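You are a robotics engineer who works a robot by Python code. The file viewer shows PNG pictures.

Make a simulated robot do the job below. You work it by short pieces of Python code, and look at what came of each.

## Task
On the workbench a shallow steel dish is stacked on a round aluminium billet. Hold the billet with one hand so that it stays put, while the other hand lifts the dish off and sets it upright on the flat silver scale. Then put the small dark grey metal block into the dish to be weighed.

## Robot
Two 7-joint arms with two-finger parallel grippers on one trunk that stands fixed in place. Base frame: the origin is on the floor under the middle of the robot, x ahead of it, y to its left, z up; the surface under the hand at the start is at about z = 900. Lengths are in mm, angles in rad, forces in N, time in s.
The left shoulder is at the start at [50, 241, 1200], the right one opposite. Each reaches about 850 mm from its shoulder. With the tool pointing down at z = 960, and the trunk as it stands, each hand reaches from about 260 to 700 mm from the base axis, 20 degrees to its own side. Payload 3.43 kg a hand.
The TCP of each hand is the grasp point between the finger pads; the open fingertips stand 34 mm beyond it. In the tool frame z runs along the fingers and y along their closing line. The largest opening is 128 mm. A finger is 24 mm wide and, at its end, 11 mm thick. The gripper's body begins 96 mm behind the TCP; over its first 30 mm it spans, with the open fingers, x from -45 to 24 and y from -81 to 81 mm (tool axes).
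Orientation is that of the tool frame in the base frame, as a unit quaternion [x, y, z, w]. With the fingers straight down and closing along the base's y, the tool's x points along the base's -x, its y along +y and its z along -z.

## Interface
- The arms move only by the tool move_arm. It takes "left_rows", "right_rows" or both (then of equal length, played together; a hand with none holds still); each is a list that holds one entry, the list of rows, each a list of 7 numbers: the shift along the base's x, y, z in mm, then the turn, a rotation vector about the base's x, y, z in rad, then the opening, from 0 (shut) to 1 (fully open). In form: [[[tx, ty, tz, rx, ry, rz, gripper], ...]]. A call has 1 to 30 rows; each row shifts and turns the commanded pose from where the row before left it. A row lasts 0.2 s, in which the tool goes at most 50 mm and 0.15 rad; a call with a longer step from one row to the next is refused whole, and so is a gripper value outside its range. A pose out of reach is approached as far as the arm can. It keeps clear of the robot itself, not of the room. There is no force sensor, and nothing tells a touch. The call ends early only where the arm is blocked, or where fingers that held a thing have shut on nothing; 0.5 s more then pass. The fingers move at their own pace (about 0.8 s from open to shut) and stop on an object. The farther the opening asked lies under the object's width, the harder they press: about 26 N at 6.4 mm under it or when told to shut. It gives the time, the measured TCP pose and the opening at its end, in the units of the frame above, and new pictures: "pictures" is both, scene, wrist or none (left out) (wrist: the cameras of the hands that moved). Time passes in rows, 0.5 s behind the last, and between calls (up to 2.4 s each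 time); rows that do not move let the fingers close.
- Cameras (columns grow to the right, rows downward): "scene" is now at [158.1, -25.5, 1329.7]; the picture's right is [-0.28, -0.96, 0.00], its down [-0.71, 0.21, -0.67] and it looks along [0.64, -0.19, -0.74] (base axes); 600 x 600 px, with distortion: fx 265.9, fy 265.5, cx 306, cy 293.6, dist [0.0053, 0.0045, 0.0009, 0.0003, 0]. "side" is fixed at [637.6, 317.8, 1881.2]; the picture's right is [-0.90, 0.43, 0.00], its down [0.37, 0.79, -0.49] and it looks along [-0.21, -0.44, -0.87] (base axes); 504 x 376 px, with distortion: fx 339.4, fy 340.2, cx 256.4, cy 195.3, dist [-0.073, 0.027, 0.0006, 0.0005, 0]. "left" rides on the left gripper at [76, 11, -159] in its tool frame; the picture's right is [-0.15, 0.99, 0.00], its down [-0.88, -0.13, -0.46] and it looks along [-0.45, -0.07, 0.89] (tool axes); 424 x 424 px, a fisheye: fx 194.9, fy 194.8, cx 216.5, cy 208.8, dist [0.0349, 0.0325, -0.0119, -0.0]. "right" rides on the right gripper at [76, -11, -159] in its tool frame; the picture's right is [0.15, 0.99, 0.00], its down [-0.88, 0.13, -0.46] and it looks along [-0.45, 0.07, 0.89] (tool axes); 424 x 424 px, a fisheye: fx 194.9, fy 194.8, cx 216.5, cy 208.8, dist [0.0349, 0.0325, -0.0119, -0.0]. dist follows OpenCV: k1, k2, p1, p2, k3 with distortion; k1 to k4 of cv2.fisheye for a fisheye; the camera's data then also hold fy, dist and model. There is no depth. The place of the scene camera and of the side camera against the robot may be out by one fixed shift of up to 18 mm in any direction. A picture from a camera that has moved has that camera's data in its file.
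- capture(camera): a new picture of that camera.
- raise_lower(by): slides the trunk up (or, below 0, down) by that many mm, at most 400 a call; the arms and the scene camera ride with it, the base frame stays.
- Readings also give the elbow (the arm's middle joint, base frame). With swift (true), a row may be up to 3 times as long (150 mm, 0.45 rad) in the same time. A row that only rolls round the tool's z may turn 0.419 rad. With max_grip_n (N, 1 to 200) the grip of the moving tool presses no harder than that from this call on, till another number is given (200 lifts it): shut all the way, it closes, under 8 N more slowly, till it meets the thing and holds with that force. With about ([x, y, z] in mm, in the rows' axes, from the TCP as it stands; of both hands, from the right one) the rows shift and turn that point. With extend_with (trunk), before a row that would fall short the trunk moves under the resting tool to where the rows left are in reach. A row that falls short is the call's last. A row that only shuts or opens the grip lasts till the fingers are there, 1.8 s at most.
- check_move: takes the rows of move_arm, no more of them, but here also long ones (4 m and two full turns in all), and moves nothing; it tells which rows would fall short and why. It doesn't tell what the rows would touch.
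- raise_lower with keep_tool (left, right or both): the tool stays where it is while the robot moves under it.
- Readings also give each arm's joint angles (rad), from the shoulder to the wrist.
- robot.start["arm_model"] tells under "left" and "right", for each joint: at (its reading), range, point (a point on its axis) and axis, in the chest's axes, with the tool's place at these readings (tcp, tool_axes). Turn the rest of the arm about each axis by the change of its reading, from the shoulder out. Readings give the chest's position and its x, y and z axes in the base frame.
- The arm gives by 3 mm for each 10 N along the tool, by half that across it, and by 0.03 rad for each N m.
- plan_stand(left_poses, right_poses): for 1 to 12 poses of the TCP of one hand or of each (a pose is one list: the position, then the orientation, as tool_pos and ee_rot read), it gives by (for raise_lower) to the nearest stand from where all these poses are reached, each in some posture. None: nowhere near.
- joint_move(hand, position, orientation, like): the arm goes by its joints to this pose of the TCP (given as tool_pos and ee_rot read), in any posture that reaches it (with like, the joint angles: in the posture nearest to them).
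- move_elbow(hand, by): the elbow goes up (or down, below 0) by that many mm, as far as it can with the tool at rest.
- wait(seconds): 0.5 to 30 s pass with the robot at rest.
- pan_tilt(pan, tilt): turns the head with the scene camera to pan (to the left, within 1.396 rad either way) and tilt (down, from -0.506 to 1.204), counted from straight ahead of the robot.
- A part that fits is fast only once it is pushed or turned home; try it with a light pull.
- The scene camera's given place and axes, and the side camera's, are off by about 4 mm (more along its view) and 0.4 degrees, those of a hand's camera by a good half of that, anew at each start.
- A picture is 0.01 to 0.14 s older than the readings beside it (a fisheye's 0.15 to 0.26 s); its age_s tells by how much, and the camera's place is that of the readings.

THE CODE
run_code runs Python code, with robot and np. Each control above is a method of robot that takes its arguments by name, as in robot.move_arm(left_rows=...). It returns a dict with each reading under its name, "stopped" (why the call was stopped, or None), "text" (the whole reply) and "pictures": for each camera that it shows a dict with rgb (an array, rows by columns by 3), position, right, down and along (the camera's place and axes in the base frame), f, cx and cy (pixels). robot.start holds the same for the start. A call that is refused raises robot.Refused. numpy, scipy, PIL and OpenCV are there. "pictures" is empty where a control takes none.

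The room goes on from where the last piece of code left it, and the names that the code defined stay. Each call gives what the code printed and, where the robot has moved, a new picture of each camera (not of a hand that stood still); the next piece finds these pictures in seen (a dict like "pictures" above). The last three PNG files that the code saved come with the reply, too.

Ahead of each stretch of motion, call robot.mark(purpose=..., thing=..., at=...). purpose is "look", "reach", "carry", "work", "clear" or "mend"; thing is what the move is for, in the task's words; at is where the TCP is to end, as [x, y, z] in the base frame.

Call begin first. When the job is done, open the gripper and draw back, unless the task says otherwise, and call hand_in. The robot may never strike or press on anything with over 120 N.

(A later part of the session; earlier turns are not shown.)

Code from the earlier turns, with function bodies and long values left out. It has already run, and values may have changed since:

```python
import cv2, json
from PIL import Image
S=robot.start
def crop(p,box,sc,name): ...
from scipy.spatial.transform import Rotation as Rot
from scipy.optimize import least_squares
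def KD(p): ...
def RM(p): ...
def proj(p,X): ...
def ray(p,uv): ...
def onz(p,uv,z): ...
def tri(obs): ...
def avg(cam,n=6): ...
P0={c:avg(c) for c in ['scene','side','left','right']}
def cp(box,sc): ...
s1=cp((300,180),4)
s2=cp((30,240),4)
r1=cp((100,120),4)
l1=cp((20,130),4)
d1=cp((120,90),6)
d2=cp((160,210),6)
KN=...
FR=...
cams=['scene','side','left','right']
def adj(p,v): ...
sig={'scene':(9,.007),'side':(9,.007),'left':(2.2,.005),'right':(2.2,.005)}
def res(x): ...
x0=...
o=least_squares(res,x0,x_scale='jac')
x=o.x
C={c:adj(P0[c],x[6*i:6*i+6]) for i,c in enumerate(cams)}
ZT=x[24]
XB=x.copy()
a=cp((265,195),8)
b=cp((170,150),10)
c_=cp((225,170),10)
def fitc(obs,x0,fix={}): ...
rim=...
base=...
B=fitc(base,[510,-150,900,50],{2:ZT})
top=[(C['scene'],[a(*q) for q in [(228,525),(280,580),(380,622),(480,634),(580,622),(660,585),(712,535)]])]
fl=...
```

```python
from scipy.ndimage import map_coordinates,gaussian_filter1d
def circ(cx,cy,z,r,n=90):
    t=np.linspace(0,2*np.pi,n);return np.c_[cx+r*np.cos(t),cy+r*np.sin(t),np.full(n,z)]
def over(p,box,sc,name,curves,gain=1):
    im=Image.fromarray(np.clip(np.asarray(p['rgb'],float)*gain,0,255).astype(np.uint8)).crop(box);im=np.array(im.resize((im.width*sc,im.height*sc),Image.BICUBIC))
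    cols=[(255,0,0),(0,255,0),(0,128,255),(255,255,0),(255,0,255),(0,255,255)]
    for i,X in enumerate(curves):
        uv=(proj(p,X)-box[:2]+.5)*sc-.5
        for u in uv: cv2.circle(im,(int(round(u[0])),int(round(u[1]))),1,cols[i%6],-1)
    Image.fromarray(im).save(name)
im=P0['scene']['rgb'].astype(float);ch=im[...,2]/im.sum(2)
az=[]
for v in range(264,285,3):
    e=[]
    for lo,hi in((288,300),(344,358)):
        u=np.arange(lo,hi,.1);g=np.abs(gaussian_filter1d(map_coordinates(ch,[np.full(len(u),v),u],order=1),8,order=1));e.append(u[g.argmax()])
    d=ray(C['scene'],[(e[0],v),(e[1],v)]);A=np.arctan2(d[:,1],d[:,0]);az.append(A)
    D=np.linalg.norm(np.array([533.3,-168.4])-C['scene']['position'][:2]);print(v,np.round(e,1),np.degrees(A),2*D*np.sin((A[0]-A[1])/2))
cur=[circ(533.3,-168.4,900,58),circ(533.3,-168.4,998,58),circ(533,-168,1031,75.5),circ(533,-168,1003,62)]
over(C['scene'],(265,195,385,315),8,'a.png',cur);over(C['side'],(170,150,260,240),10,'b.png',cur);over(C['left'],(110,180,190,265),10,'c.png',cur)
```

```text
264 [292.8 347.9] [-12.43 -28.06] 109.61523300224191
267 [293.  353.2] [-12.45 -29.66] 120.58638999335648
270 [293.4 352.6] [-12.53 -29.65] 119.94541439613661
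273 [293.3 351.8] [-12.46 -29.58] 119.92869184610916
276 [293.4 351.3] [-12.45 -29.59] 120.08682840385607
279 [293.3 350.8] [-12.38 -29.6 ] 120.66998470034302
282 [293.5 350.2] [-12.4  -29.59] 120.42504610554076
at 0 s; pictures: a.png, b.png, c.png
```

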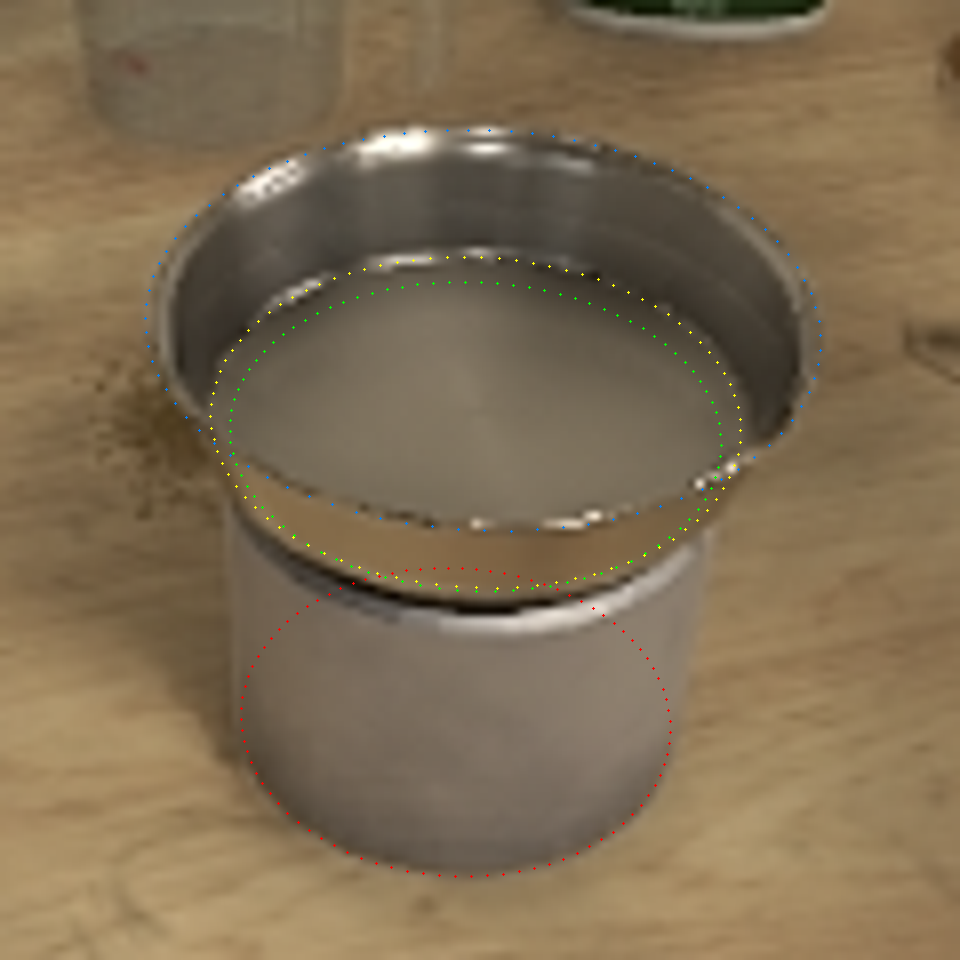

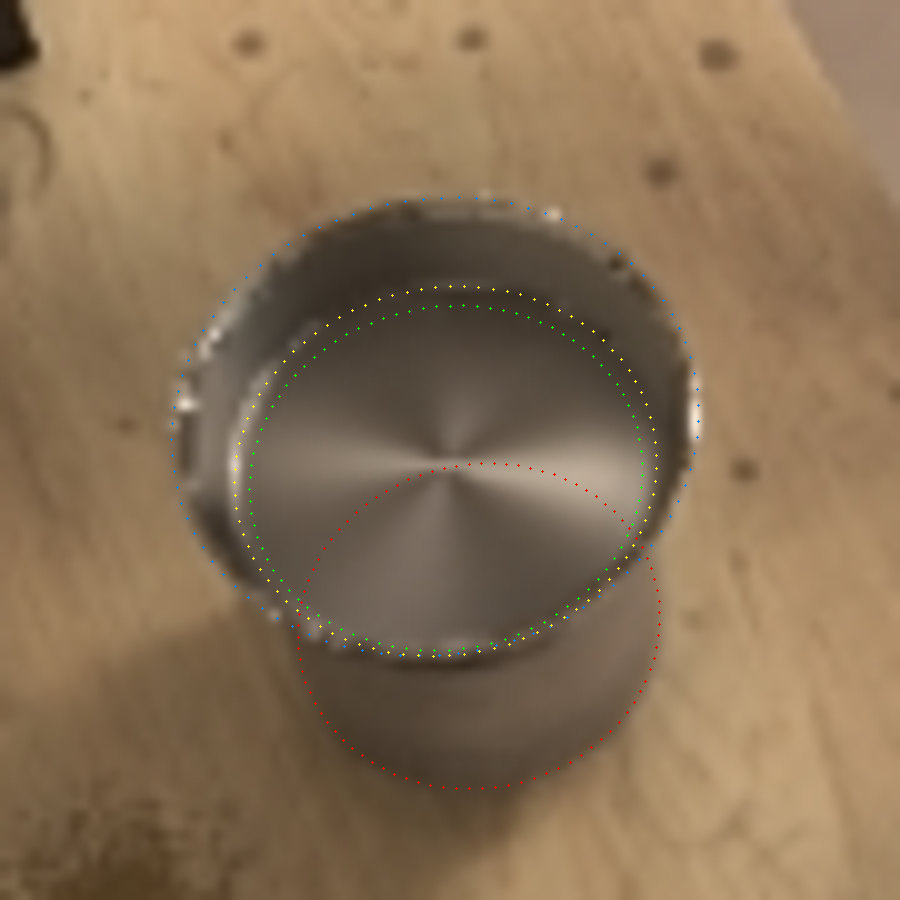

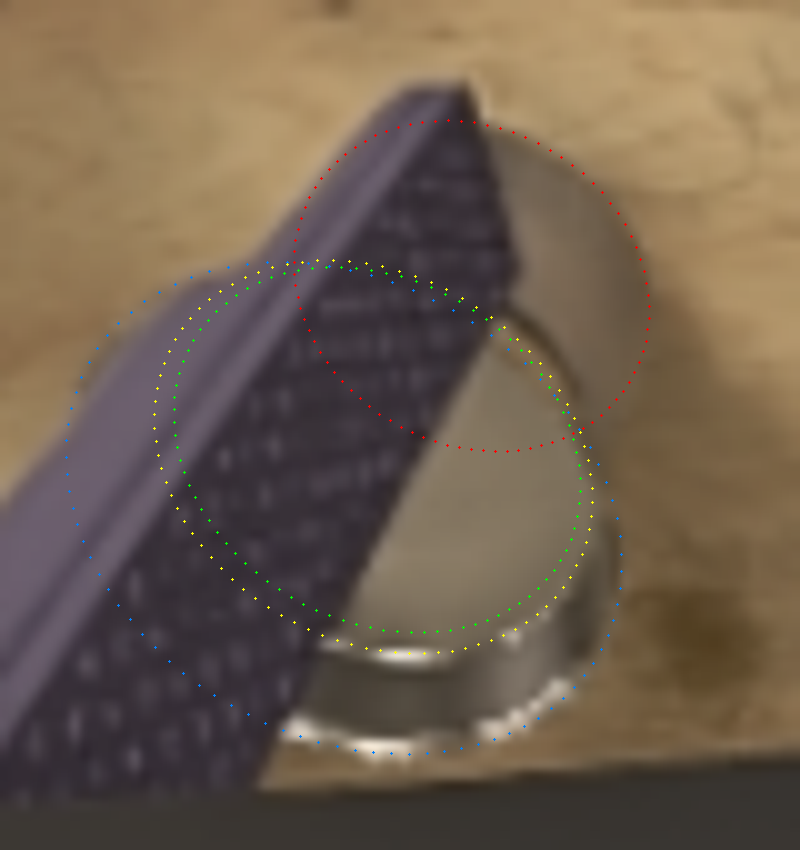

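```python
from scipy.spatial.transform import Slerp
from scipy.interpolate import CubicSpline
RD=Rot.from_quat([0,1,0,0])
def Rside(d,t):
    d=np.radians(d);t=np.radians(t);h=np.array([np.cos(d),np.sin(d),0]);z=h*np.cos(t)+[0,0,-np.sin(t)];x=h*np.sin(t)+[0,0,np.cos(t)]
    return Rot.from_matrix(np.c_[x,np.cross(z,x),z])
def Rax(ax,deg): return Rot.from_euler(ax,deg,degrees=True)
cmd={h:[np.array(S[h+'_tool_pos'],float),Rot.from_quat(S[h+'_ee_rot']),1.0] for h in('left','right')}
def ease(n,a=.25):
    t=(np.arange(n)+.5)/n;v=np.minimum(1,np.minimum(t,1-t)/a);return np.r_[0,np.cumsum(v)/v.sum()]
def bez(pts,s):
    pts=np.array(pts,float)
    from math import comb
    u=np.linspace(0,1,400);k=len(pts)-1
    Q=sum(comb(k,i)*((1-u)**(k-i)*u**i)[:,None]*pts[i] for i in range(k+1))
    L=np.r_[0,np.cumsum(np.linalg.norm(np.diff(Q,axis=0),axis=1))]
    if L[-1]<1e-6: return np.repeat(pts[:1],len(s),0)
    return np.c_[[np.interp(s*L[-1],L,Q[:,i]) for i in range(3)]].T
def path(st,p,R,g,n,via=[],rs=(0,1),a=.25):
    s=ease(n,a);Q=bez([st[0]]+list(via)+[p],s);Rs=Slerp([0,1],Rot.concatenate([st[1],R]))(np.clip((s-rs[0])/(rs[1]-rs[0]),0,1))
    return [[Q[i],Rs[i],float(st[2]+(g-st[2])*min(1,s[i]))] for i in range(1,n+1)]
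def rows(st,ps):
    out=[];q=st
    for p in ps:
        out.append([*map(float,p[0]-q[0]),*map(float,(p[1]*q[1].inv()).as_rotvec()),float(np.clip(p[2],0,1))]);q=p
    return out
def mx(r): r=np.array(r);return np.linalg.norm(r[:,:3],axis=1).max(),np.linalg.norm(r[:,3:6],axis=1).max()
BC=np.array([533.3,-169.,0])
for d,t in((60,20),(75,20),(90,20)):
    R=Rside(d,t);h=np.array([np.cos(np.radians(d)),np.sin(np.radians(d)),0])
    p1=BC+[0,0,965]-h*105;ps=path(cmd['right'],p1,R,1,20);ps+=path(ps[-1],BC+[0,0,950]-h*10,R,1,5)
    r=rows(cmd['right'],ps);print(d,t,mx(r),robot.check_move(right_rows=[r])['text'])
RL=Rax('x',-15)*RD;print(RL.as_matrix())
ps=path(cmd['left'],[533,-70,1120],RL,.3,10);ps+=path(ps[-1],[533,-90,1043],RL,.3,4);ps+=path(ps[-1],[555,210,970],RL,.3,12,via=[[533,-90,1150],[555,210,1100]])
r=rows(cmd['left'],ps);print(robot.check_move(left_rows=[r]))
```

```text
60 20 (np.float64(25.309715870620266), np.float64(0.15317427473037498)) right hand would fall short: row 16, 17, 18, 19, 20, 21, 22, 23, 24, 25 (row 16: joint 1, 5 at its end (1 is at the shoulder); short by 5.0 mm and 0.035 rad; another posture of the arm reaches the last pose; with extend_with the robot looks for a place from which the rows are in reach)
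75 20 (np.float64(25.309715870620295), np.float64(0.13983129807846)) right hand would fall short: row 15, 16, 17, 18, 19, 22, 24 (row 15: joint 1, 5 at its end (1 is at the shoulder); short by 14.0 mm and 0.07 rad; another posture of the arm reaches the last pose; with extend_with the robot looks for a place from which the rows are in reach)
90 20 (np.float64(25.309715870620316), np.float64(0.12706867260081425)) right hand would fall short: row 14, 15, 16, 17, 18, 19, 23 (row 14: joint 1, 5 at its end (1 is at the shoulder); short by 20.0 mm and 0.105 rad; another posture of the arm reaches the last pose; with extend_with the robot looks for a place from which the rows are in reach)
[[-1.    0.    0.  ]
 [ 0.    0.97 -0.26]
 [-0.   -0.26 -0.97]]
{'stopped': None, 'text': 'every row is in reach', 'every row is in reach': '', 'pictures': {}}
at 0 s; pictures: scene, side
```

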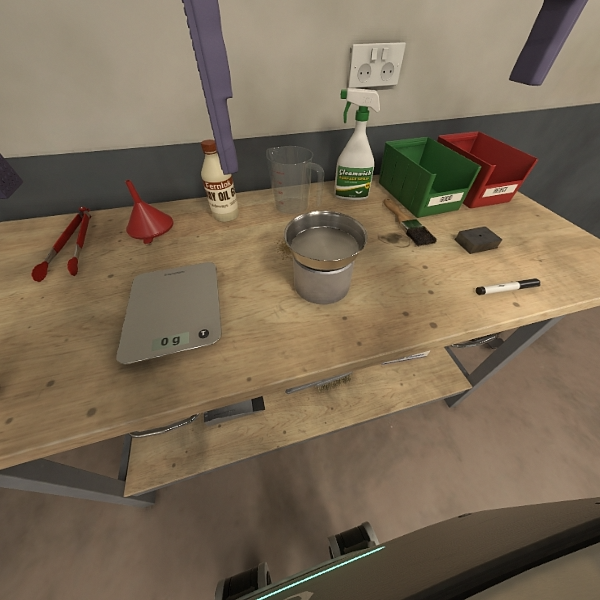

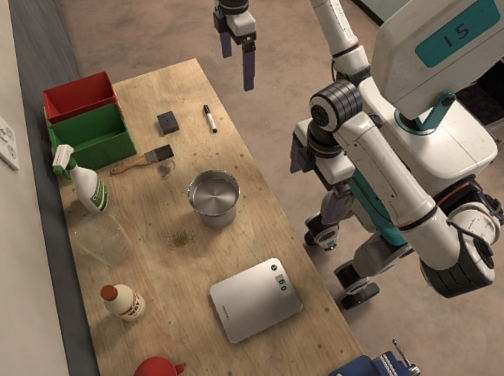

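```python
AM=S['arm_model'];CH=np.array(S['chest position'],float)
def fk(h,q,ch=None):
    ch=CH if ch is None else ch
    m=AM[h];R=np.eye(3);t=np.zeros(3);pts=[];axs=[]
    for i in range(7):
        p=np.array(m['point'][i]);ax=np.array(m['axis'][i]);ax=ax/np.linalg.norm(ax)
        pts.append(R@p+t+ch);axs.append(R@ax)
        Ri=cv2.Rodrigues(ax*(q[i]-m['at'][i]))[0];t=t+R@(p-Ri@p);R=R@Ri
    return R@np.array(m['tcp'])+t+ch,Rot.from_matrix(R@np.array(m['tool_axes']).T),np.array(pts),np.array(axs)
def ik(h,p,R,q0,ch=None,it=60,lim=True):
    q=np.array(q0,float);rg=np.array(AM[h]['range'])
    for k in range(it):
        x,Rr,pts,axs=fk(h,q,ch);e=np.r_[(p-x)/300,(R*Rr.inv()).as_rotvec()]
        if np.linalg.norm(e)<1e-4:break
        J=np.r_[np.cross(axs,x-pts).T/300,axs.T];dq=J.T@np.linalg.solve(J@J.T+1e-3*np.eye(6),e);dq*=min(1,.5/np.abs(dq).max());q=q+dq
        if lim:q=np.clip(q,rg[:,0]+.02,rg[:,1]-.02)
    return q,np.linalg.norm(e),pts
qR0=np.array(S['right_joint angles']);qL0=np.array(S['left_joint angles'])
print(fk('right',qR0)[0],fk('right',qR0)[2][3])
rng=np.random.default_rng(0)
def sols(h,p,R,n=60):
    rg=np.array(AM[h]['range']);o=[]
    for i in range(n):
        q,e,pts=ik(h,np.array(p,float),R,rng.uniform(rg[:,0],rg[:,1]))
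        if e<1e-3:o.append((q,pts[3]))
    o.sort(key=lambda s:(np.sign(s[0][5]),s[1][2]));return o
for d,t in((45,25),(90,25)):
    h=np.array([np.cos(np.radians(d)),np.sin(np.radians(d)),0]);print(d,t)
    for q,e in sols('right',BC+[0,0,950]-h*10,Rside(d,t))[::2]:print(q,e.round())
print('block')
for q,e in sols('right',[562,-580,937],Rside(90,105))[::2]:print(q,e.round())
print('dish')
for q,e in sols('right',[550,130,960],Rside(180,105))[::2]:print(q,e.round())
```

```text
[ 373.9  -337.47 1300.04] [ 116.78 -446.45 1423.98]
45 25
[ 0.36 -0.36  0.59  1.98  0.61 -1.75  2.  ] [ 170. -143.  930.]
[ 0.38 -0.38  0.62  1.98  0.59 -1.76  1.98] [ 173. -137.  934.]
[ 1.02  1.2  -1.44  1.98  1.08 -0.18 -2.98] [ 164. -524. 1134.]
[ 1.32  1.2  -1.78  1.98  0.6  -0.09 -2.43] [ 177. -523. 1162.]
[ 1.56  1.16 -2.07  1.98 -0.54 -0.09 -1.22] [ 190. -519. 1188.]
[ 1.9  -0.38  2.52  1.98 -0.77 -1.61  0.53] [ 332. -137. 1279.]
[ 0.17  0.07  0.23  1.98 -2.21  1.41 -0.79] [ 122. -269.  898.]
[ 0.14  0.22  0.13  1.98 -2.14  1.28 -0.7 ] [ 113. -314.  904.]
[ 0.38 -0.38  0.62  1.98 -2.55  1.76 -1.16] [ 173. -137.  934.]
[ 0.2   0.79 -0.3   1.98 -1.93  0.74 -0.39] [ 112. -459.  986.]
[ 0.69  1.16 -1.04  1.98 -1.91  0.3  -0.07] [ 148. -519. 1098.]
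[ 1.03  1.2  -1.44  1.98 -2.06  0.18  0.16] [ 164. -524. 1134.]
[ 1.39  1.19 -1.87  1.98 -2.83  0.08  1.02] [ 180. -523. 1170.]
[ 1.39  1.19 -1.87  1.98 -2.84  0.08  1.04] [ 181. -523. 1170.]
[ 1.51  1.17 -2.01  1.98  2.84  0.08  1.67] [ 187. -521. 1183.]
[ 1.7   1.12 -2.25  1.98  2.17  0.14  2.4 ] [ 200. -515. 1206.]
[-1.13  2.23  0.44  1.98  1.89  0.39  2.86] [ 236. -482. 1267.]
[ 1.9  -0.38  2.52  1.98  2.37  1.61 -2.61] [ 332. -137. 1279.]
[ 1.92 -0.36  2.55  1.98  2.36  1.59 -2.63] [ 333. -143. 1283.]
90 25
[ 0.68  0.18  0.26  1.19  1.19 -1.99  1.74] [ 257. -301.  975.]
[ 0.68  0.18  0.26  1.19  1.19 -1.99  1.74] [ 257. -301.  975.]
[ 0.67  0.48 -0.2   1.19  1.66 -1.68  1.79] [ 238. -381.  995.]
[ 0.79  0.7  -0.64  1.19  2.03 -1.44  1.72] [ 235. -432. 1038.]
[ 1.4   0.87 -1.79  1.19  2.84 -1.13  1.35] [ 262. -465. 1158.]
[ 1.6  -0.2   2.16  1.19 -1.19 -1.99  0.62] [ 358. -198. 1197.]
[ 1.75  0.7  -2.5   1.19 -2.84 -1.13  1.01] [ 294. -433. 1227.]
[ 1.75  0.7  -2.5   1.19 -2.84 -1.13  1.01] [ 294. -433. 1227.]
[ 1.77 -0.03  2.55  1.19 -1.56 -1.75  0.57] [ 358. -244. 1244.]
[ 0.68  0.18  0.26  1.19 -1.95  1.99 -1.4 ] [ 257. -301.  975.]
[ 0.66  0.31  0.07  1.19 -1.74  1.86 -1.36] [ 247. -337.  978.]
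[ 0.67  0.49 -0.22  1.19 -1.46  1.66 -1.35] [ 237. -385.  997.]
[ 0.71  0.59 -0.4   1.19 -1.3   1.56 -1.37] [ 235. -409. 1014.]
[ 0.75  0.66 -0.54  1.19 -1.19  1.48 -1.4 ] [ 235. -424. 1028.]
[ 0.79  0.7  -0.65  1.19 -1.11  1.43 -1.42] [ 236. -433. 1040.]
[ 0.89  0.78 -0.87  1.19 -0.94  1.34 -1.48] [ 238. -449. 1064.]
[ 1.07  0.85 -1.21  1.19 -0.7   1.24 -1.58] [ 245. -463. 1100.]
[ 1.3   0.87 -1.62  1.19 -0.42  1.15 -1.73] [ 257. -467. 1141.]
[ 1.46  0.85 -1.9   1.19 -0.22  1.12 -1.84] [ 266. -463. 1168.]
[ 1.63  0.79 -2.23  1.19  0.05  1.11 -1.99] [ 280. -451. 1201.]
[ 1.71  0.74 -2.4   1.19  0.2   1.12 -2.08] [ 288. -441. 1218.]
[ 1.77  0.68 -2.55  1.19  0.34  1.14 -2.16] [ 296. -429. 1232.]
[ 1.76 -0.04  2.53  1.19  1.59  1.76 -2.57] [ 358. -243. 1242.]
block
[ 1.1   0.64 -0.3   0.74  0.32 -1.75  1.22] [ 284. -423. 1103.]
[ 1.25  0.21  0.91  0.74 -1.   -1.59  0.78] [ 338. -324. 1117.]
[ 1.31  0.18  1.08  0.74 -1.17 -1.53  0.75] [ 345. -314. 1131.]
[ 1.4   0.14  1.31  0.74 -1.42 -1.44  0.72] [ 351. -305. 1153.]
[ 1.79  0.79 -2.32  0.75  1.86 -1.26  1.47] [ 278. -451. 1235.]
[ 1.82  0.76 -2.45  0.75  1.96 -1.23  1.46] [ 281. -446. 1243.]
[ 1.13  0.7  -0.47  0.75 -2.66  1.73 -1.86] [ 278. -434. 1112.]
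[ 1.15  0.73 -0.57  0.75 -2.57  1.71 -1.83] [ 276. -440. 1118.]
[ 1.19  0.76 -0.72  0.75 -2.45  1.68 -1.8 ] [ 272. -447. 1127.]
[ 1.41  0.85 -1.33  0.75 -1.99  1.54 -1.69] [ 267. -463. 1169.]
[ 1.68  0.84 -2.02  0.75 -1.52  1.35 -1.65] [ 271. -460. 1215.]
[ 1.81  0.77 -2.41  0.75 -1.21  1.24 -1.68] [ 280. -448. 1240.]
[ 1.85  0.31  2.55  0.75  0.3   1.03 -2.15] [ 336. -347. 1263.]
dish
[ 1.27 -0.37 -1.02  0.82  0.68 -1.68  0.99] [ 324. -114. 1127.]
[ 1.81 -0.37 -2.1   0.82  1.92 -1.18  1.13] [ 328. -115. 1256.]
[ 1.57 -0.3  -1.62  0.82 -1.78  1.42 -2.  ] [ 341. -131. 1198.]
[ 1.73 -0.33 -1.94  0.82 -1.4   1.26 -1.99] [ 335. -123. 1239.]
at 0 s; pictures: none, as the robot has not moved
```

```python
for d,t,back in((70,22,125),(80,22,125),(90,22,125)):
  R=Rside(d,t);z=R.apply([0,0,1]);p=BC+[0,0,945]-z*back
  for like in([1.0,.9,-1.1,1.3,2.2,-1.2,1.6],):
    q,e,pts=ik('right',p,R,like);print(d,t,p,q,e,pts[3])
    for s in np.linspace(0,1,11):
        x,Rr,pts,_=fk('right',qR0+(q-qR0)*s);a0=cmd['right'][0];u=(p-a0)/np.linalg.norm(p-a0);w=x-a0
        print('  ',x.round(),Rr.apply([0,0,1]),pts[3].round(),pts[5].round(),round(np.linalg.norm(w-u*(w@u))))
```

```text
70 22 [ 493.66 -277.91  991.83] [ 0.73  1.29 -0.92  1.59  2.57 -0.96  1.64] 3.2319435838128906e-05 [ 127.23 -535.45 1132.12]
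   [ 374. -337. 1300.] [ 0. -0. -1.] [ 117. -446. 1424.] [ 374. -337. 1536.] 2
   [ 379. -374. 1282.] [ 0.06  0.13 -0.99] [  94. -472. 1404.] [ 364. -405. 1515.] 41
   [ 384. -404. 1257.] [ 0.13  0.26 -0.96] [  75. -495. 1378.] [ 355. -466. 1483.] 76
   [ 391. -427. 1227.] [ 0.19  0.38 -0.91] [  60. -515. 1348.] [ 346. -516. 1441.] 104
   [ 401. -440. 1193.] [ 0.25  0.49 -0.84] [  52. -530. 1315.] [ 342. -555. 1390.] 123
   [ 413. -442. 1155.] [ 0.3   0.58 -0.76] [  50. -542. 1281.] [ 343. -579. 1334.] 132
   [ 429. -432. 1117.] [ 0.33  0.66 -0.67] [  54. -549. 1246.] [ 350. -588. 1276.] 129
   [ 447. -409. 1080.] [ 0.35  0.73 -0.58] [  64. -552. 1213.] [ 363. -582. 1218.] 113
   [ 464. -375. 1046.] [ 0.36  0.79 -0.5 ] [  80. -551. 1182.] [ 380. -561. 1165.] 86
   [ 481. -331. 1017.] [ 0.34  0.83 -0.43] [ 102. -545. 1154.] [ 400. -528. 1119.] 47
   [ 494. -278.  992.] [ 0.32  0.87 -0.37] [ 127. -535. 1132.] [ 419. -483. 1080.] 0
80 22 [ 513.17 -283.14  991.83] [ 0.89  1.11 -0.96  1.3   2.5  -1.27  1.59] 6.553287304829304e-06 [ 176.53 -512.27 1112.39]
   [ 374. -337. 1300.] [ 0. -0. -1.] [ 117. -446. 1424.] [ 374. -337. 1536.] 2
   [ 374. -385. 1288.] [ 0.07  0.14 -0.99] [  90. -476. 1400.] [ 359. -419. 1521.] 51
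   [ 375. -426. 1267.] [ 0.13  0.28 -0.95] [  69. -502. 1369.] [ 344. -492. 1491.] 95
   [ 379. -457. 1236.] [ 0.2   0.41 -0.89] [  55. -522. 1333.] [ 332. -553. 1446.] 131
   [ 387. -475. 1198.] [ 0.25  0.53 -0.81] [  49. -538. 1294.] [ 328. -599. 1390.] 155
   [ 401. -478. 1157.] [ 0.29  0.63 -0.72] [  52. -548. 1254.] [ 333. -626. 1327.] 166
   [ 421. -466. 1114.] [ 0.31  0.71 -0.63] [  64. -552. 1216.] [ 349. -634. 1263.] 162
   [ 445. -439. 1075.] [ 0.3   0.78 -0.54] [  83. -550. 1180.] [ 374. -624. 1203.] 141
   [ 470. -398. 1040.] [ 0.27  0.84 -0.47] [ 110. -543. 1150.] [ 406. -596. 1151.] 106
   [ 494. -345. 1013.] [ 0.22  0.88 -0.41] [ 141. -530. 1127.] [ 441. -553. 1110.] 57
   [ 513. -283.  992.] [ 0.16  0.91 -0.37] [ 177. -512. 1112.] [ 475. -499. 1080.] 0
90 22 [ 533.3  -284.9   991.83] [ 1.06  0.9  -1.02  0.94  2.43 -1.58  1.49] 8.038320168105683e-05 [ 235.33 -474.36 1108.23]
   [ 374. -337. 1300.] [ 0. -0. -1.] [ 117. -446. 1424.] [ 374. -337. 1536.] 2
   [ 370. -398. 1295.] [ 0.07  0.16 -0.98] [  86. -480. 1396.] [ 353. -436. 1527.] 63
   [ 366. -450. 1275.] [ 0.15  0.32 -0.94] [  64. -509. 1359.] [ 331. -525. 1496.] 118
   [ 366. -489. 1241.] [ 0.22  0.46 -0.86] [  51. -530. 1316.] [ 315. -598. 1444.] 163
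   [ 373. -511. 1197.] [ 0.27  0.59 -0.77] [  50. -545. 1270.] [ 311. -650. 1377.] 194
   [ 390. -515. 1148.] [ 0.29  0.69 -0.66] [  61. -552. 1224.] [ 322. -678. 1304.] 206
   [ 414. -498. 1100.] [ 0.28  0.78 -0.56] [  82. -551. 1183.] [ 348. -682. 1232.] 198
   [ 445. -463. 1058.] [ 0.24  0.85 -0.47] [ 113. -542. 1149.] [ 388. -663. 1170.] 169
   [ 478. -413. 1026.] [ 0.18  0.9  -0.41] [ 151. -526. 1124.] [ 435. -624. 1122.] 123
   [ 508. -352. 1004.] [ 0.1   0.92 -0.37] [ 193. -503. 1110.] [ 486. -569. 1092.] 65
   [ 533. -285.  992.] [ 0.    0.93 -0.37] [ 235. -474. 1108.] [ 533. -504. 1080.] 0
at 0 s; pictures: none, as the robot has not moved
```

```python
RB=Rside(70,22);zB=RB.apply([0,0,1]);p=BC+[0,0,945]-zB*125
robot.mark(purpose='reach',thing='round aluminium billet',at=[float(v) for v in BC+[0,0,945]-zB*10])
o=robot.joint_move(hand='right',position=p.tolist(),orientation=RB.as_quat().tolist(),like=[0.70,1.25,-0.85,1.59,2.5,-0.98,1.66])
print(o['text']);cmd['right']=[p,RB,1.0];last=o
```

```text
t: 3.0
left_tool_pos: [369.0, 44.9, 1262.8]
left_ee_rot: [0.0, 1.0, 0.0, 0.0]
left_gripper_width: 128.0
left_joint angles: [2.206, 0.291, -1.41, 1.471, -0.962, 1.932, -1.798]
left_elbow: [288.4, 311.0, 1383.6]
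right_tool_pos: [494.9, -277.0, 991.5]
right_ee_rot: [0.679, 0.474, 0.458, -0.323]
right_gripper_width: 127.9
right_joint angles: [0.642, 1.264, -0.799, 1.58, 2.519, -0.99, 1.677]
right_elbow: [124.7, -529.7, 1125.4]
trunk travel left (down, up): [-372.0, 29.0]
chest position: [0.2, -1.0, 1199.8]
chest axes: [[1.0, 0.0, 0.0001], [0.0, 1.0, 0.0], [-0.0001, 0.0, 1.0]]
head pan, tilt: [-0.281, 0.838]
at 3 s; pictures: scene, right, side
```

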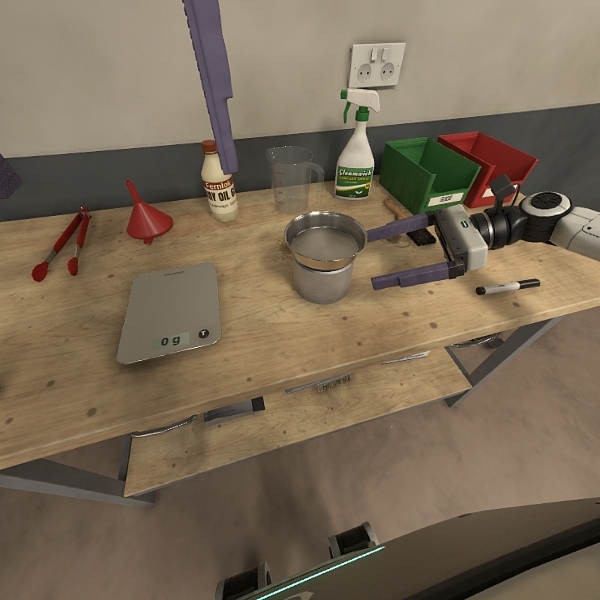

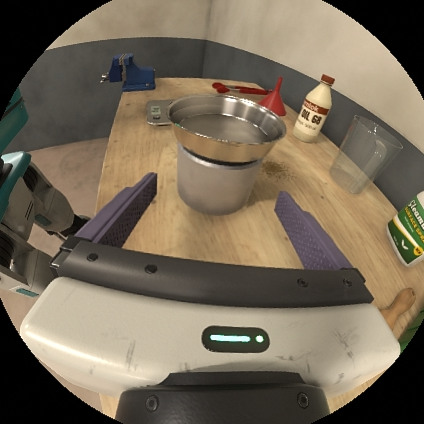

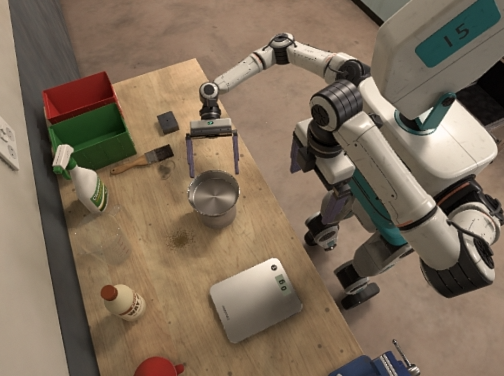

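```python
P1={c:avg(c) for c in ['scene','side','right']}
def tool(o,h): return np.array(o[h+'_tool_pos'],float),Rot.from_quat(o[h+'_ee_rot'])
def fingers(o,h,w=None):
    p,R=tool(o,h);w=o[h+'_gripper_width'] if w is None else w;L=[]
    for s in(-1,1):
        for x in(-12,12):L+=[[x,s*w/2,z] for z in np.linspace(-60,34,25)]
        L+=[[x,s*w/2,34] for x in np.linspace(-12,12,9)]
    return p+R.apply(L)
print(last['right_ee_rot'],P1['right']['position'])
cur=[circ(533.3,-169,900,60),circ(533.3,-169,990,60),circ(533,-168,1031,75.5),circ(533,-168,1003,62),fingers(last,'right')]
over(P1['right'],(130,80,310,230),7,'a.png',cur);crop(P1['right'],(130,80,310,230),7,'b.png')
over(adj(P1['scene'],XB[:6]),(270,195,450,315),7,'c.png',cur)
```

```text
[0.679, 0.474, 0.458, -0.323] [ 441.3 -384.9 1122.6]
at 3 s; pictures: a.png, b.png, c.png
```

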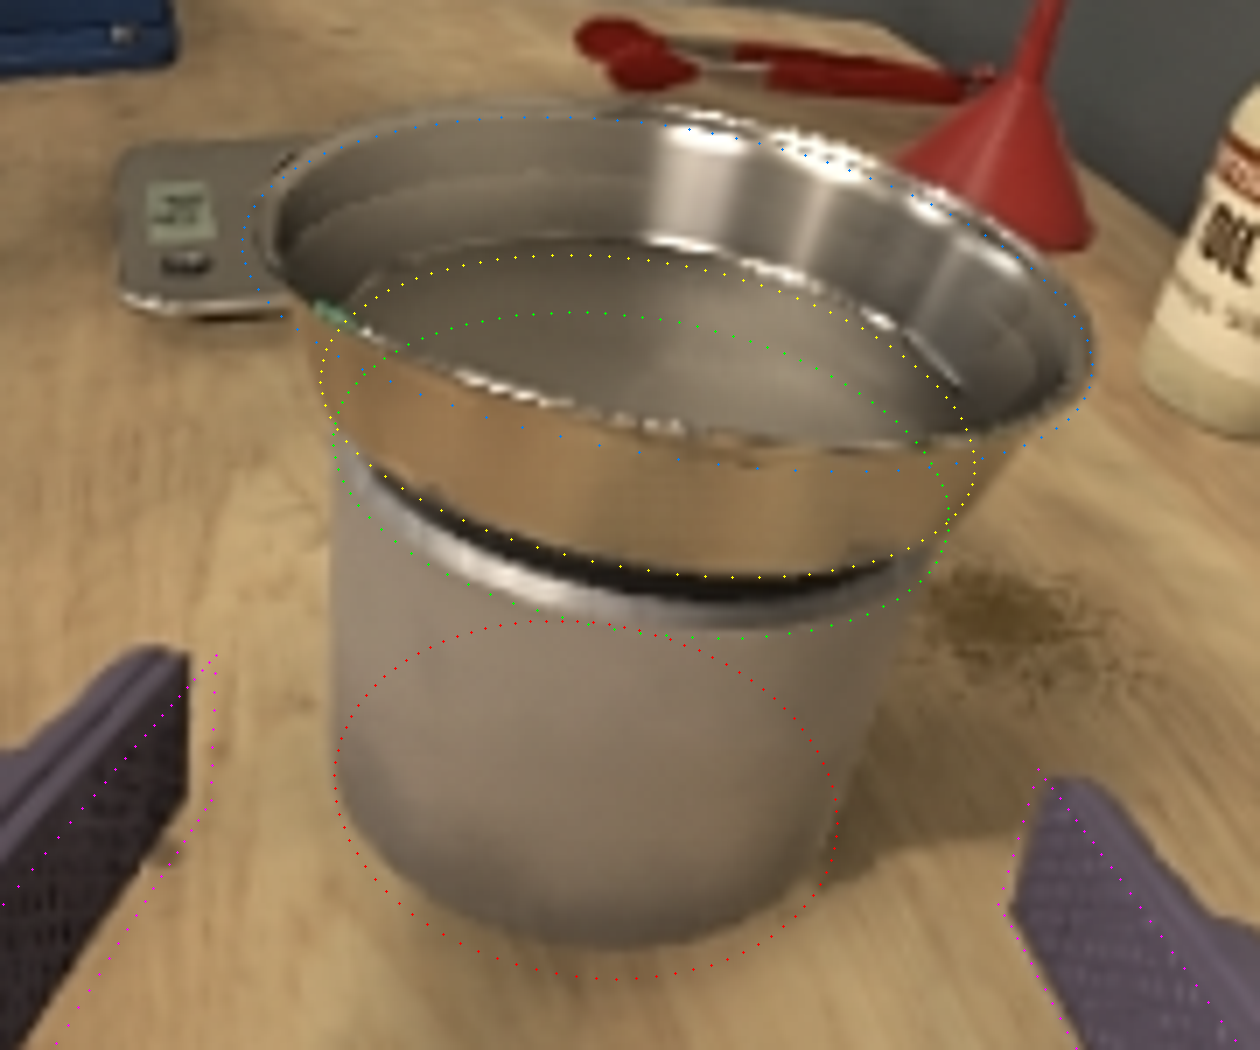

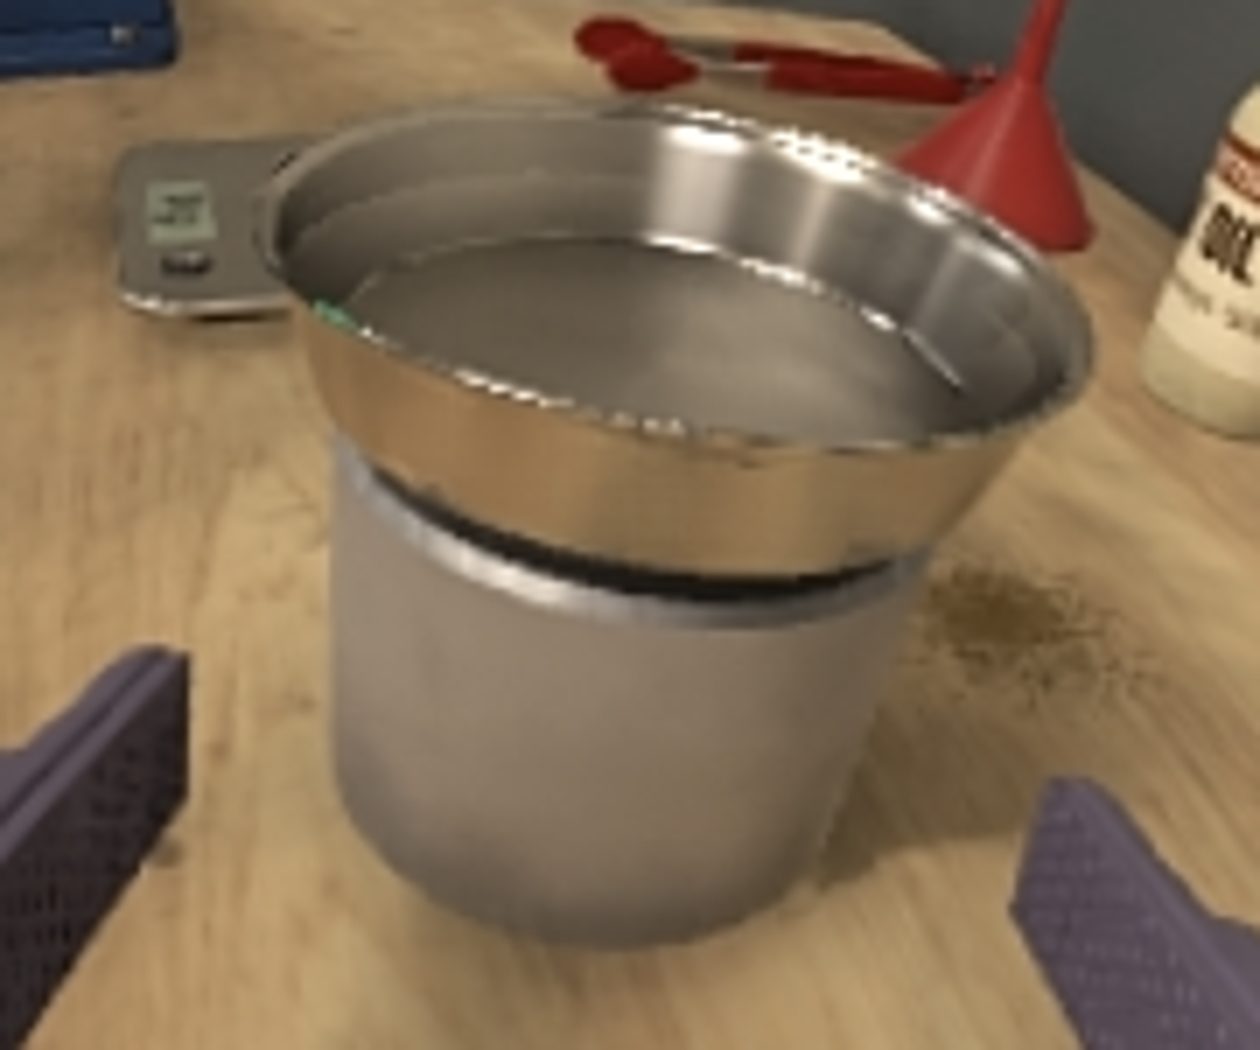

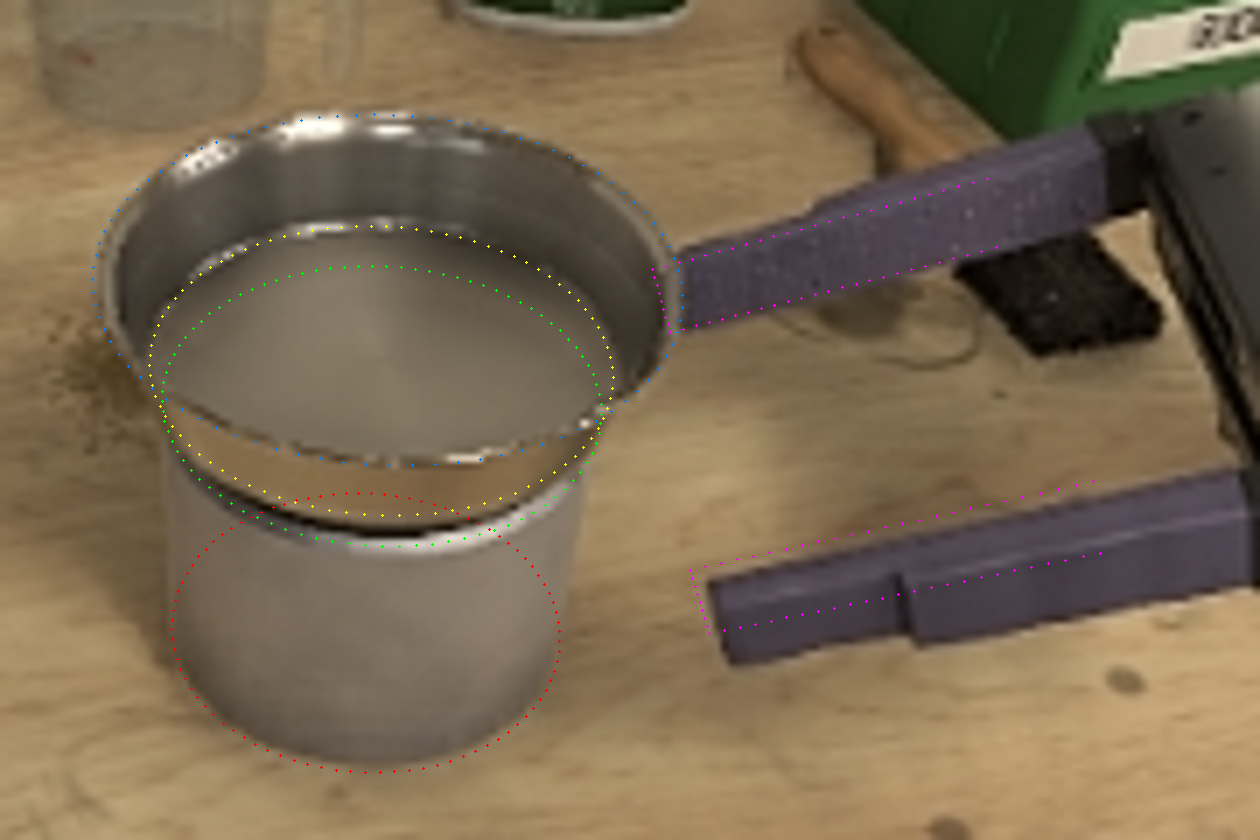

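```python
KP=np.c_[XB[25:25+2*len(KN)].reshape(-1,2),np.full(len(KN),ZT)];FP=XB[25+2*len(KN):].reshape(-1,3)
print(proj(P1['right'],KP),proj(P1['right'],FP))
over(P1['right'],(90,70,210,230),7,'a.png',[KP,FP])
over(adj(P1['side'],XB[6:12]),(175,110,255,190),12,'b.png',[fingers(last,'right')])
over(C['scene'],(0,0,600,210),2,'c.png',[fingers(S,'right'),fingers(S,'left')])
```

```text
[[267.11 353.51]
 [193.64 345.91]
 [145.68 282.96]
 [116.56 318.66]
 [158.93 490.58]
 [153.53 204.48]
 [114.88 212.29]
 [115.94 144.06]
 [128.54 106.92]
 [149.18  98.26]
 [219.31 100.87]] [[156.82 120.06]
 [359.49 463.54]
 [156.45 110.98]
 [218.38 110.54]]
at 3 s; pictures: a.png, b.png, c.png
```

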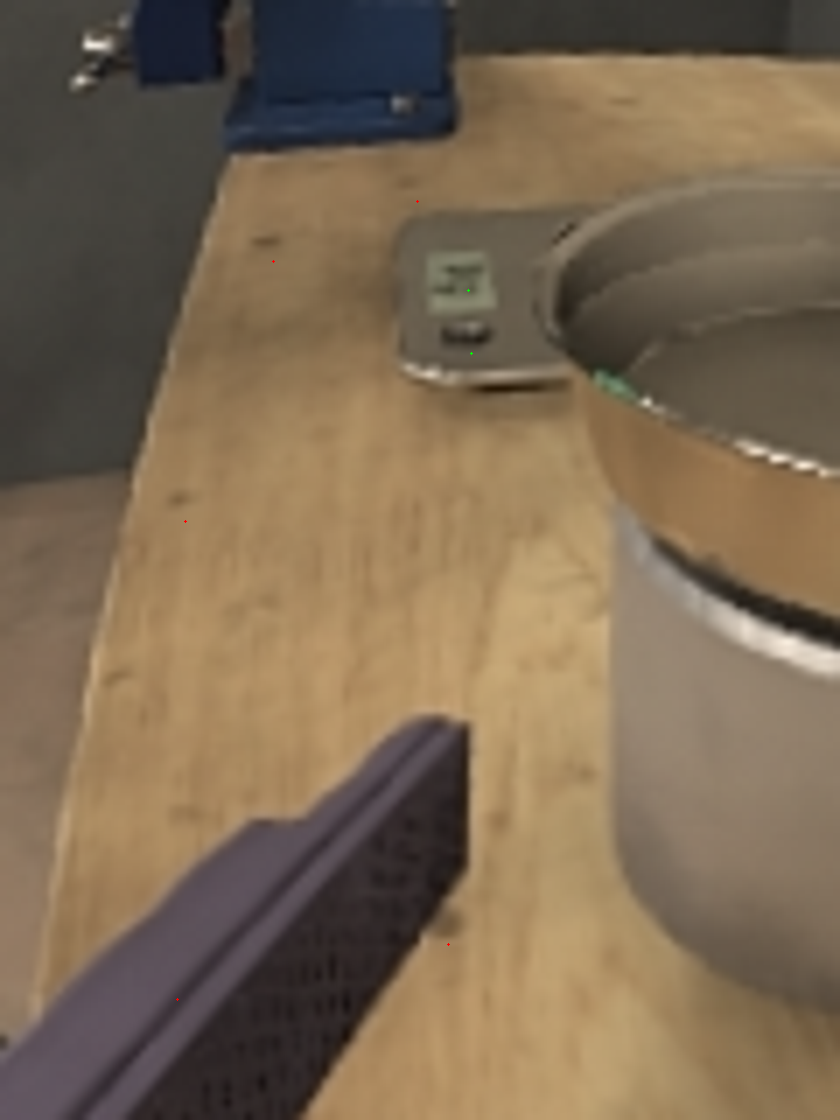

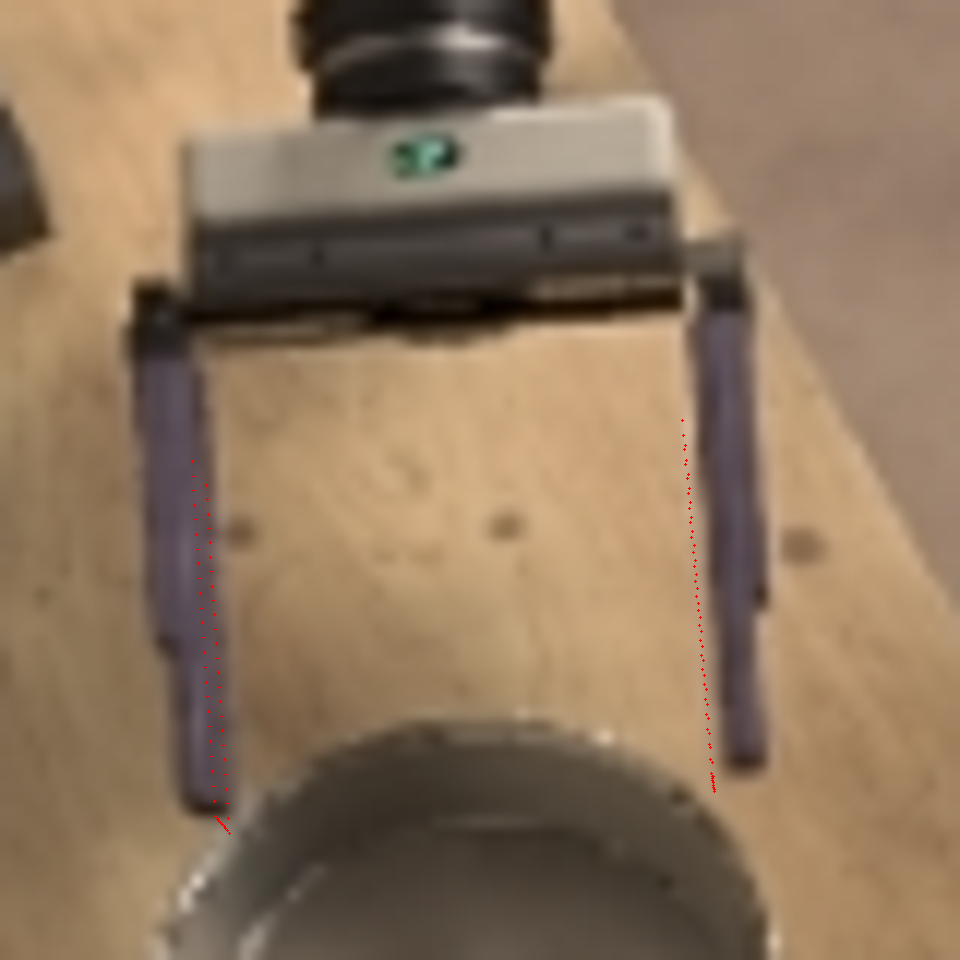

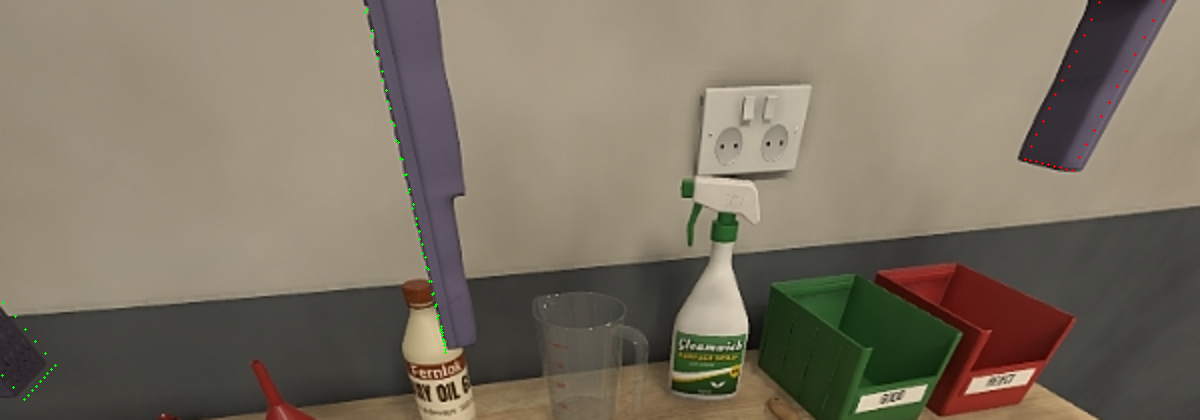

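```python
def adjc(p,v):
    M=RM(p);return adj(p,np.r_[v[:3]@M,v[3:6]@M])
e1=cp((90,70),7);e2=cp((130,80),7);e3=cp((270,195),7);e4=cp((175,110),12)
for i,u in((5,(448,921)),(7,(179,498)),(8,(265,241)),(9,(407,183))):KN[i]['right1']=e1(*u)
FR[0]['right1']=e1(467,333);FR[2]['right1']=e1(461,272)
V=dict(P0);V['right1']=P1['right'];T1=tool(last,'right')
FO=[('right1',T1,(1,-1),e2(189,654),.5),('right1',T1,(-1,-1),e2(188,797),.5),('right1',T1,(1,1),e2(1046,779),.5),('right1',T1,(-1,1),e2(1008,908),.5),
('scene',T1,(1,-1),e3(708,580),.7),('side',T1,(-1,-1),e4(726,774),.8),('side',T1,(-1,1),e4(230,816),.8)]
CO={'rim':[('scene',rim[0][1]),('side',rim[1][1]),('right',rim[2][1]),('right1',[e2(*q) for q in[(252,228),(300,158),(400,115),(550,97),(700,110),(850,147),(980,215),(1060,285),(1093,355),(1050,415),(900,453),(750,452),(550,412),(400,360),(285,288)]])],
'base':[('scene',base[0][1]),('side',base[1][1]),('right',base[2][1]),('right1',[e2(*q) for q in[(345,820),(410,888),(500,932),(600,950),(700,938),(780,898)]])],
'top':[('scene',top[0][1]),('right1',[e2(*q) for q in[(340,470),(410,545),(500,590),(600,618),(720,630),(830,620),(900,592)]])],
'floor':[('scene',fl[0][1]),('side',fl[1][1]),('right',fl[2][1]),('right1',[e2(*q) for q in[(350,295),(440,250),(550,235),(680,243),(790,273),(880,320),(955,385)]])],
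'out':[('scene',[a(*q) for q in[(260,522),(340,575),(470,603),(600,590),(680,545)]]),('right1',[e2(*q) for q in[(335,422),(380,468),(480,522),(600,560),(740,580),(850,570),(930,540)]])]}
SIL=[('right1',[e2(331,500),e2(329,600),e2(329,720),e2(905,620),e2(876,700),e2(850,780)]),('scene',[(293.0,267),(293.3,273),(293.3,279),(353.2,267),(351.8,273),(350.8,279)])]
cn=list(CO)
def unpack(x):
    cv={c:x[6*i:6*i+6] for i,c in enumerate(cams)};j=24;Cc={}
    for n in V:
        k=n.rstrip('0123456789');Cc[n]=adjc(V[n],cv[k])
    return cv,Cc
def cdist(p,uv,c):
    Q=proj(p,circ(*c,n=241));uv=np.array(uv);i=np.linalg.norm(uv[:,None]-Q[None,:-1],axis=2).argmin(1);t=Q[i+1]-Q[(i-1)%240];t/=np.linalg.norm(t,axis=1)[:,None];d=uv-Q[i];return d[:,0]*t[:,1]-d[:,1]*t[:,0]
def res2(x):
    cv,Cc=unpack(x);r=[]
    for c in cams:r+=list(cv[c][:3]/sig[c][0])+list(cv[c][3:]/sig[c][1])
    z=x[24];fw=x[25:28];r+=list((fw-[12,0,34])/[1,1.5,2]);j=28
    for c,T,s,uv,sg in FO:r+=list((proj(Cc[c],T[0]+T[1].apply([s[0]*fw[0],s[1]*((T[2] if len(T)>2 else 64)+fw[1]),fw[2]]))[0]-uv)/sg)
    bc=x[j:j+2];dc=x[j+2:j+4];rb=x[j+4];j+=5;cc={}
    for n in cn:cc[n]=x[j:j+2];j+=2
    for n in V:
        if n[0] in'lr':
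            v=x[j:j+6];j+=6;Cc[n]=adjc(Cc[n],v);r+=list(v[:3]/.7)+list(v[3:]/.002)
    for n in cn:
        for c,uv in CO[n]:r+=list(cdist(Cc[c],uv,[*(bc if n in('base','top') else dc),*cc[n]])/.7)
    r+=[(cc['top'][1]-rb)/.5,(cc['base'][0]-z-1.5)/1.5]
    for c,uv in SIL:
        d=ray(Cc[c],uv)[:,:2];d/=np.linalg.norm(d,axis=1)[:,None];w=bc-Cc[c]['position'][:2];r+=list((np.abs(d[:,0]*w[1]-d[:,1]*w[0])-rb)/.6)
    for k in KN:
        X=[x[j],x[j+1],z];j+=2
        for c in k:r+=list((proj(Cc[c],X)[0]-k[c])/.3)
    for k in FR:
        X=x[j:j+3];j+=3
        for c in k:r+=list((proj(Cc[c],X)[0]-k[c])/.3)
    res2.C=Cc
    return np.array(r)
def solve():
    global KP,FP,CV,CC,X2
    nh=sum(n[0] in'lr' for n in V)
    x0=np.r_[np.zeros(24),900,12,0,34,533,-169,533,-168,60,1031,75,901,59,990,60,1003,62,1000,62,np.zeros(6*nh),KP[:,:2].ravel(),FP.ravel()]
    o=least_squares(res2,x0,x_scale='jac',max_nfev=25);x=o.x;res2(x);CC=res2.C;CV=unpack(x)[0];sd=np.sqrt(np.diag(np.linalg.inv(o.jac.T@o.jac)));X2=x
    print(o.cost,len(o.fun),np.abs(o.fun).max())
    with np.printoptions(precision=4): print(x[:24].reshape(4,6));print(x[43:43+6*nh].reshape(-1,6))
    print('z',x[24],sd[24],'fing',x[25:28],'billet',x[28:30],sd[28:30],'dish',x[30:32],'rb',x[32]);print(cn,x[33:43].reshape(-1,2));print(x[-FP.size:].reshape(-1,3))
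    FP=x[-FP.size:].reshape(-1,3);KP=np.c_[x[43+6*nh:-FP.size].reshape(-1,2),np.full(len(KN),x[24])]
solve()
print('billet in tool',T1[1].inv().apply(np.r_[X2[28:30],945]-T1[0]))
```

```text
49.65877382114686 325 1.6597978999439102
[[-2.5059  8.8988  9.7867 -0.0049 -0.0029 -0.0082]
 [ 5.7949  5.3276  2.4524 -0.0035  0.0039 -0.0039]
 [ 1.3992  1.7147 -3.548  -0.0034  0.0036 -0.0031]
 [ 0.1424 -1.5194  2.275  -0.0072  0.0047 -0.0037]]
[[ 0.1424  0.1752 -0.3581 -0.0005  0.0006 -0.0005]
 [-0.1556  0.1932  0.5235 -0.0004 -0.0014  0.0008]
 [-0.2835  0.1637 -0.3511 -0.0016  0.0013 -0.0013]]
z 900.6842854743202 1.1737413029659953 fing [11.57  1.64 32.75] billet [ 535.19 -165.02] [0.83 1.02] dish [ 535.46 -165.31] rb 60.163852590317916
['rim', 'base', 'top', 'floor', 'out'] [[1031.27   75.32]
 [ 901.95   59.03]
 [ 987.3    60.45]
 [1003.77   62.83]
 [1000.32   63.01]]
[[ 457.88   79.49  920.05]
 [ 565.93 -580.76  925.9 ]
 [ 459.58  144.86  918.39]
 [ 633.9   136.75  918.56]]
billet in tool [  1.06  -0.22 127.76]
at 3 s; pictures: none, as the robot has not moved
```

```python
DC=X2[30:32].copy();BC=np.r_[X2[28:30],0]
def rz(p,uv):
    d=ray(p,uv);o=p['position'];t=((DC-o[:2])@d[:,:2].T)/(d[:,:2]**2).sum(1);X=o+d*t[:,None];return np.c_[np.linalg.norm(X[:,:2]-DC,axis=1),X[:,2]]
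print('floor centre',rz(CC['side'],[b(447,465)]),rz(CC['scene'],[a(478,400)]))
sil=[e2(*q) for q in[(298,315),(310,355),(323,397),(1018,440),(990,475),(958,515)]]
print(rz(CC['right1'],sil))
def rs(v):
    d=ray(CC['right1'],sil);o=CC['right1']['position'];t=np.linspace(180,330,600);X=o+d[:,None]*t[None,:,None]
    return (np.linalg.norm(X[...,:2]-DC,axis=2)-(v[0]+v[1]*(X[...,2]-1015))).min(1)
o=least_squares(rs,[67,.25]);print(o.x,np.degrees(np.arctan(o.x[1])),o.fun)
over(CC['right1'],(160,88,295,178),10,'a.png',[circ(*DC,z,o.x[0]+o.x[1]*(z-1015),120) for z in(1000,1010,1020,1029)]+[circ(*DC,1031,75.3,120),circ(*BC[:2],991,57,120)])
pB=BC+[0,0,945]-zB*8;print(pB, pB-T1[0], RB.inv().apply(pB-T1[0]))
```

```text
floor centre [[   0.67 1003.3 ]] [[   0.17 1005.73]]
[[  66.83 1012.29]
 [  64.61 1003.9 ]
 [  62.13  994.73]
 [  67.52 1013.73]
 [  64.99 1004.73]
 [  61.98  994.02]]
[67.12  0.28] 15.868532868561319 [-0.15 -0.06 -0.02  0.13  0.08  0.02]
[ 532.65 -172.    948.  ] [ 37.75 105.   -43.5 ] [  1.46  -0.44 119.75]
at 3 s; pictures: a.png
```

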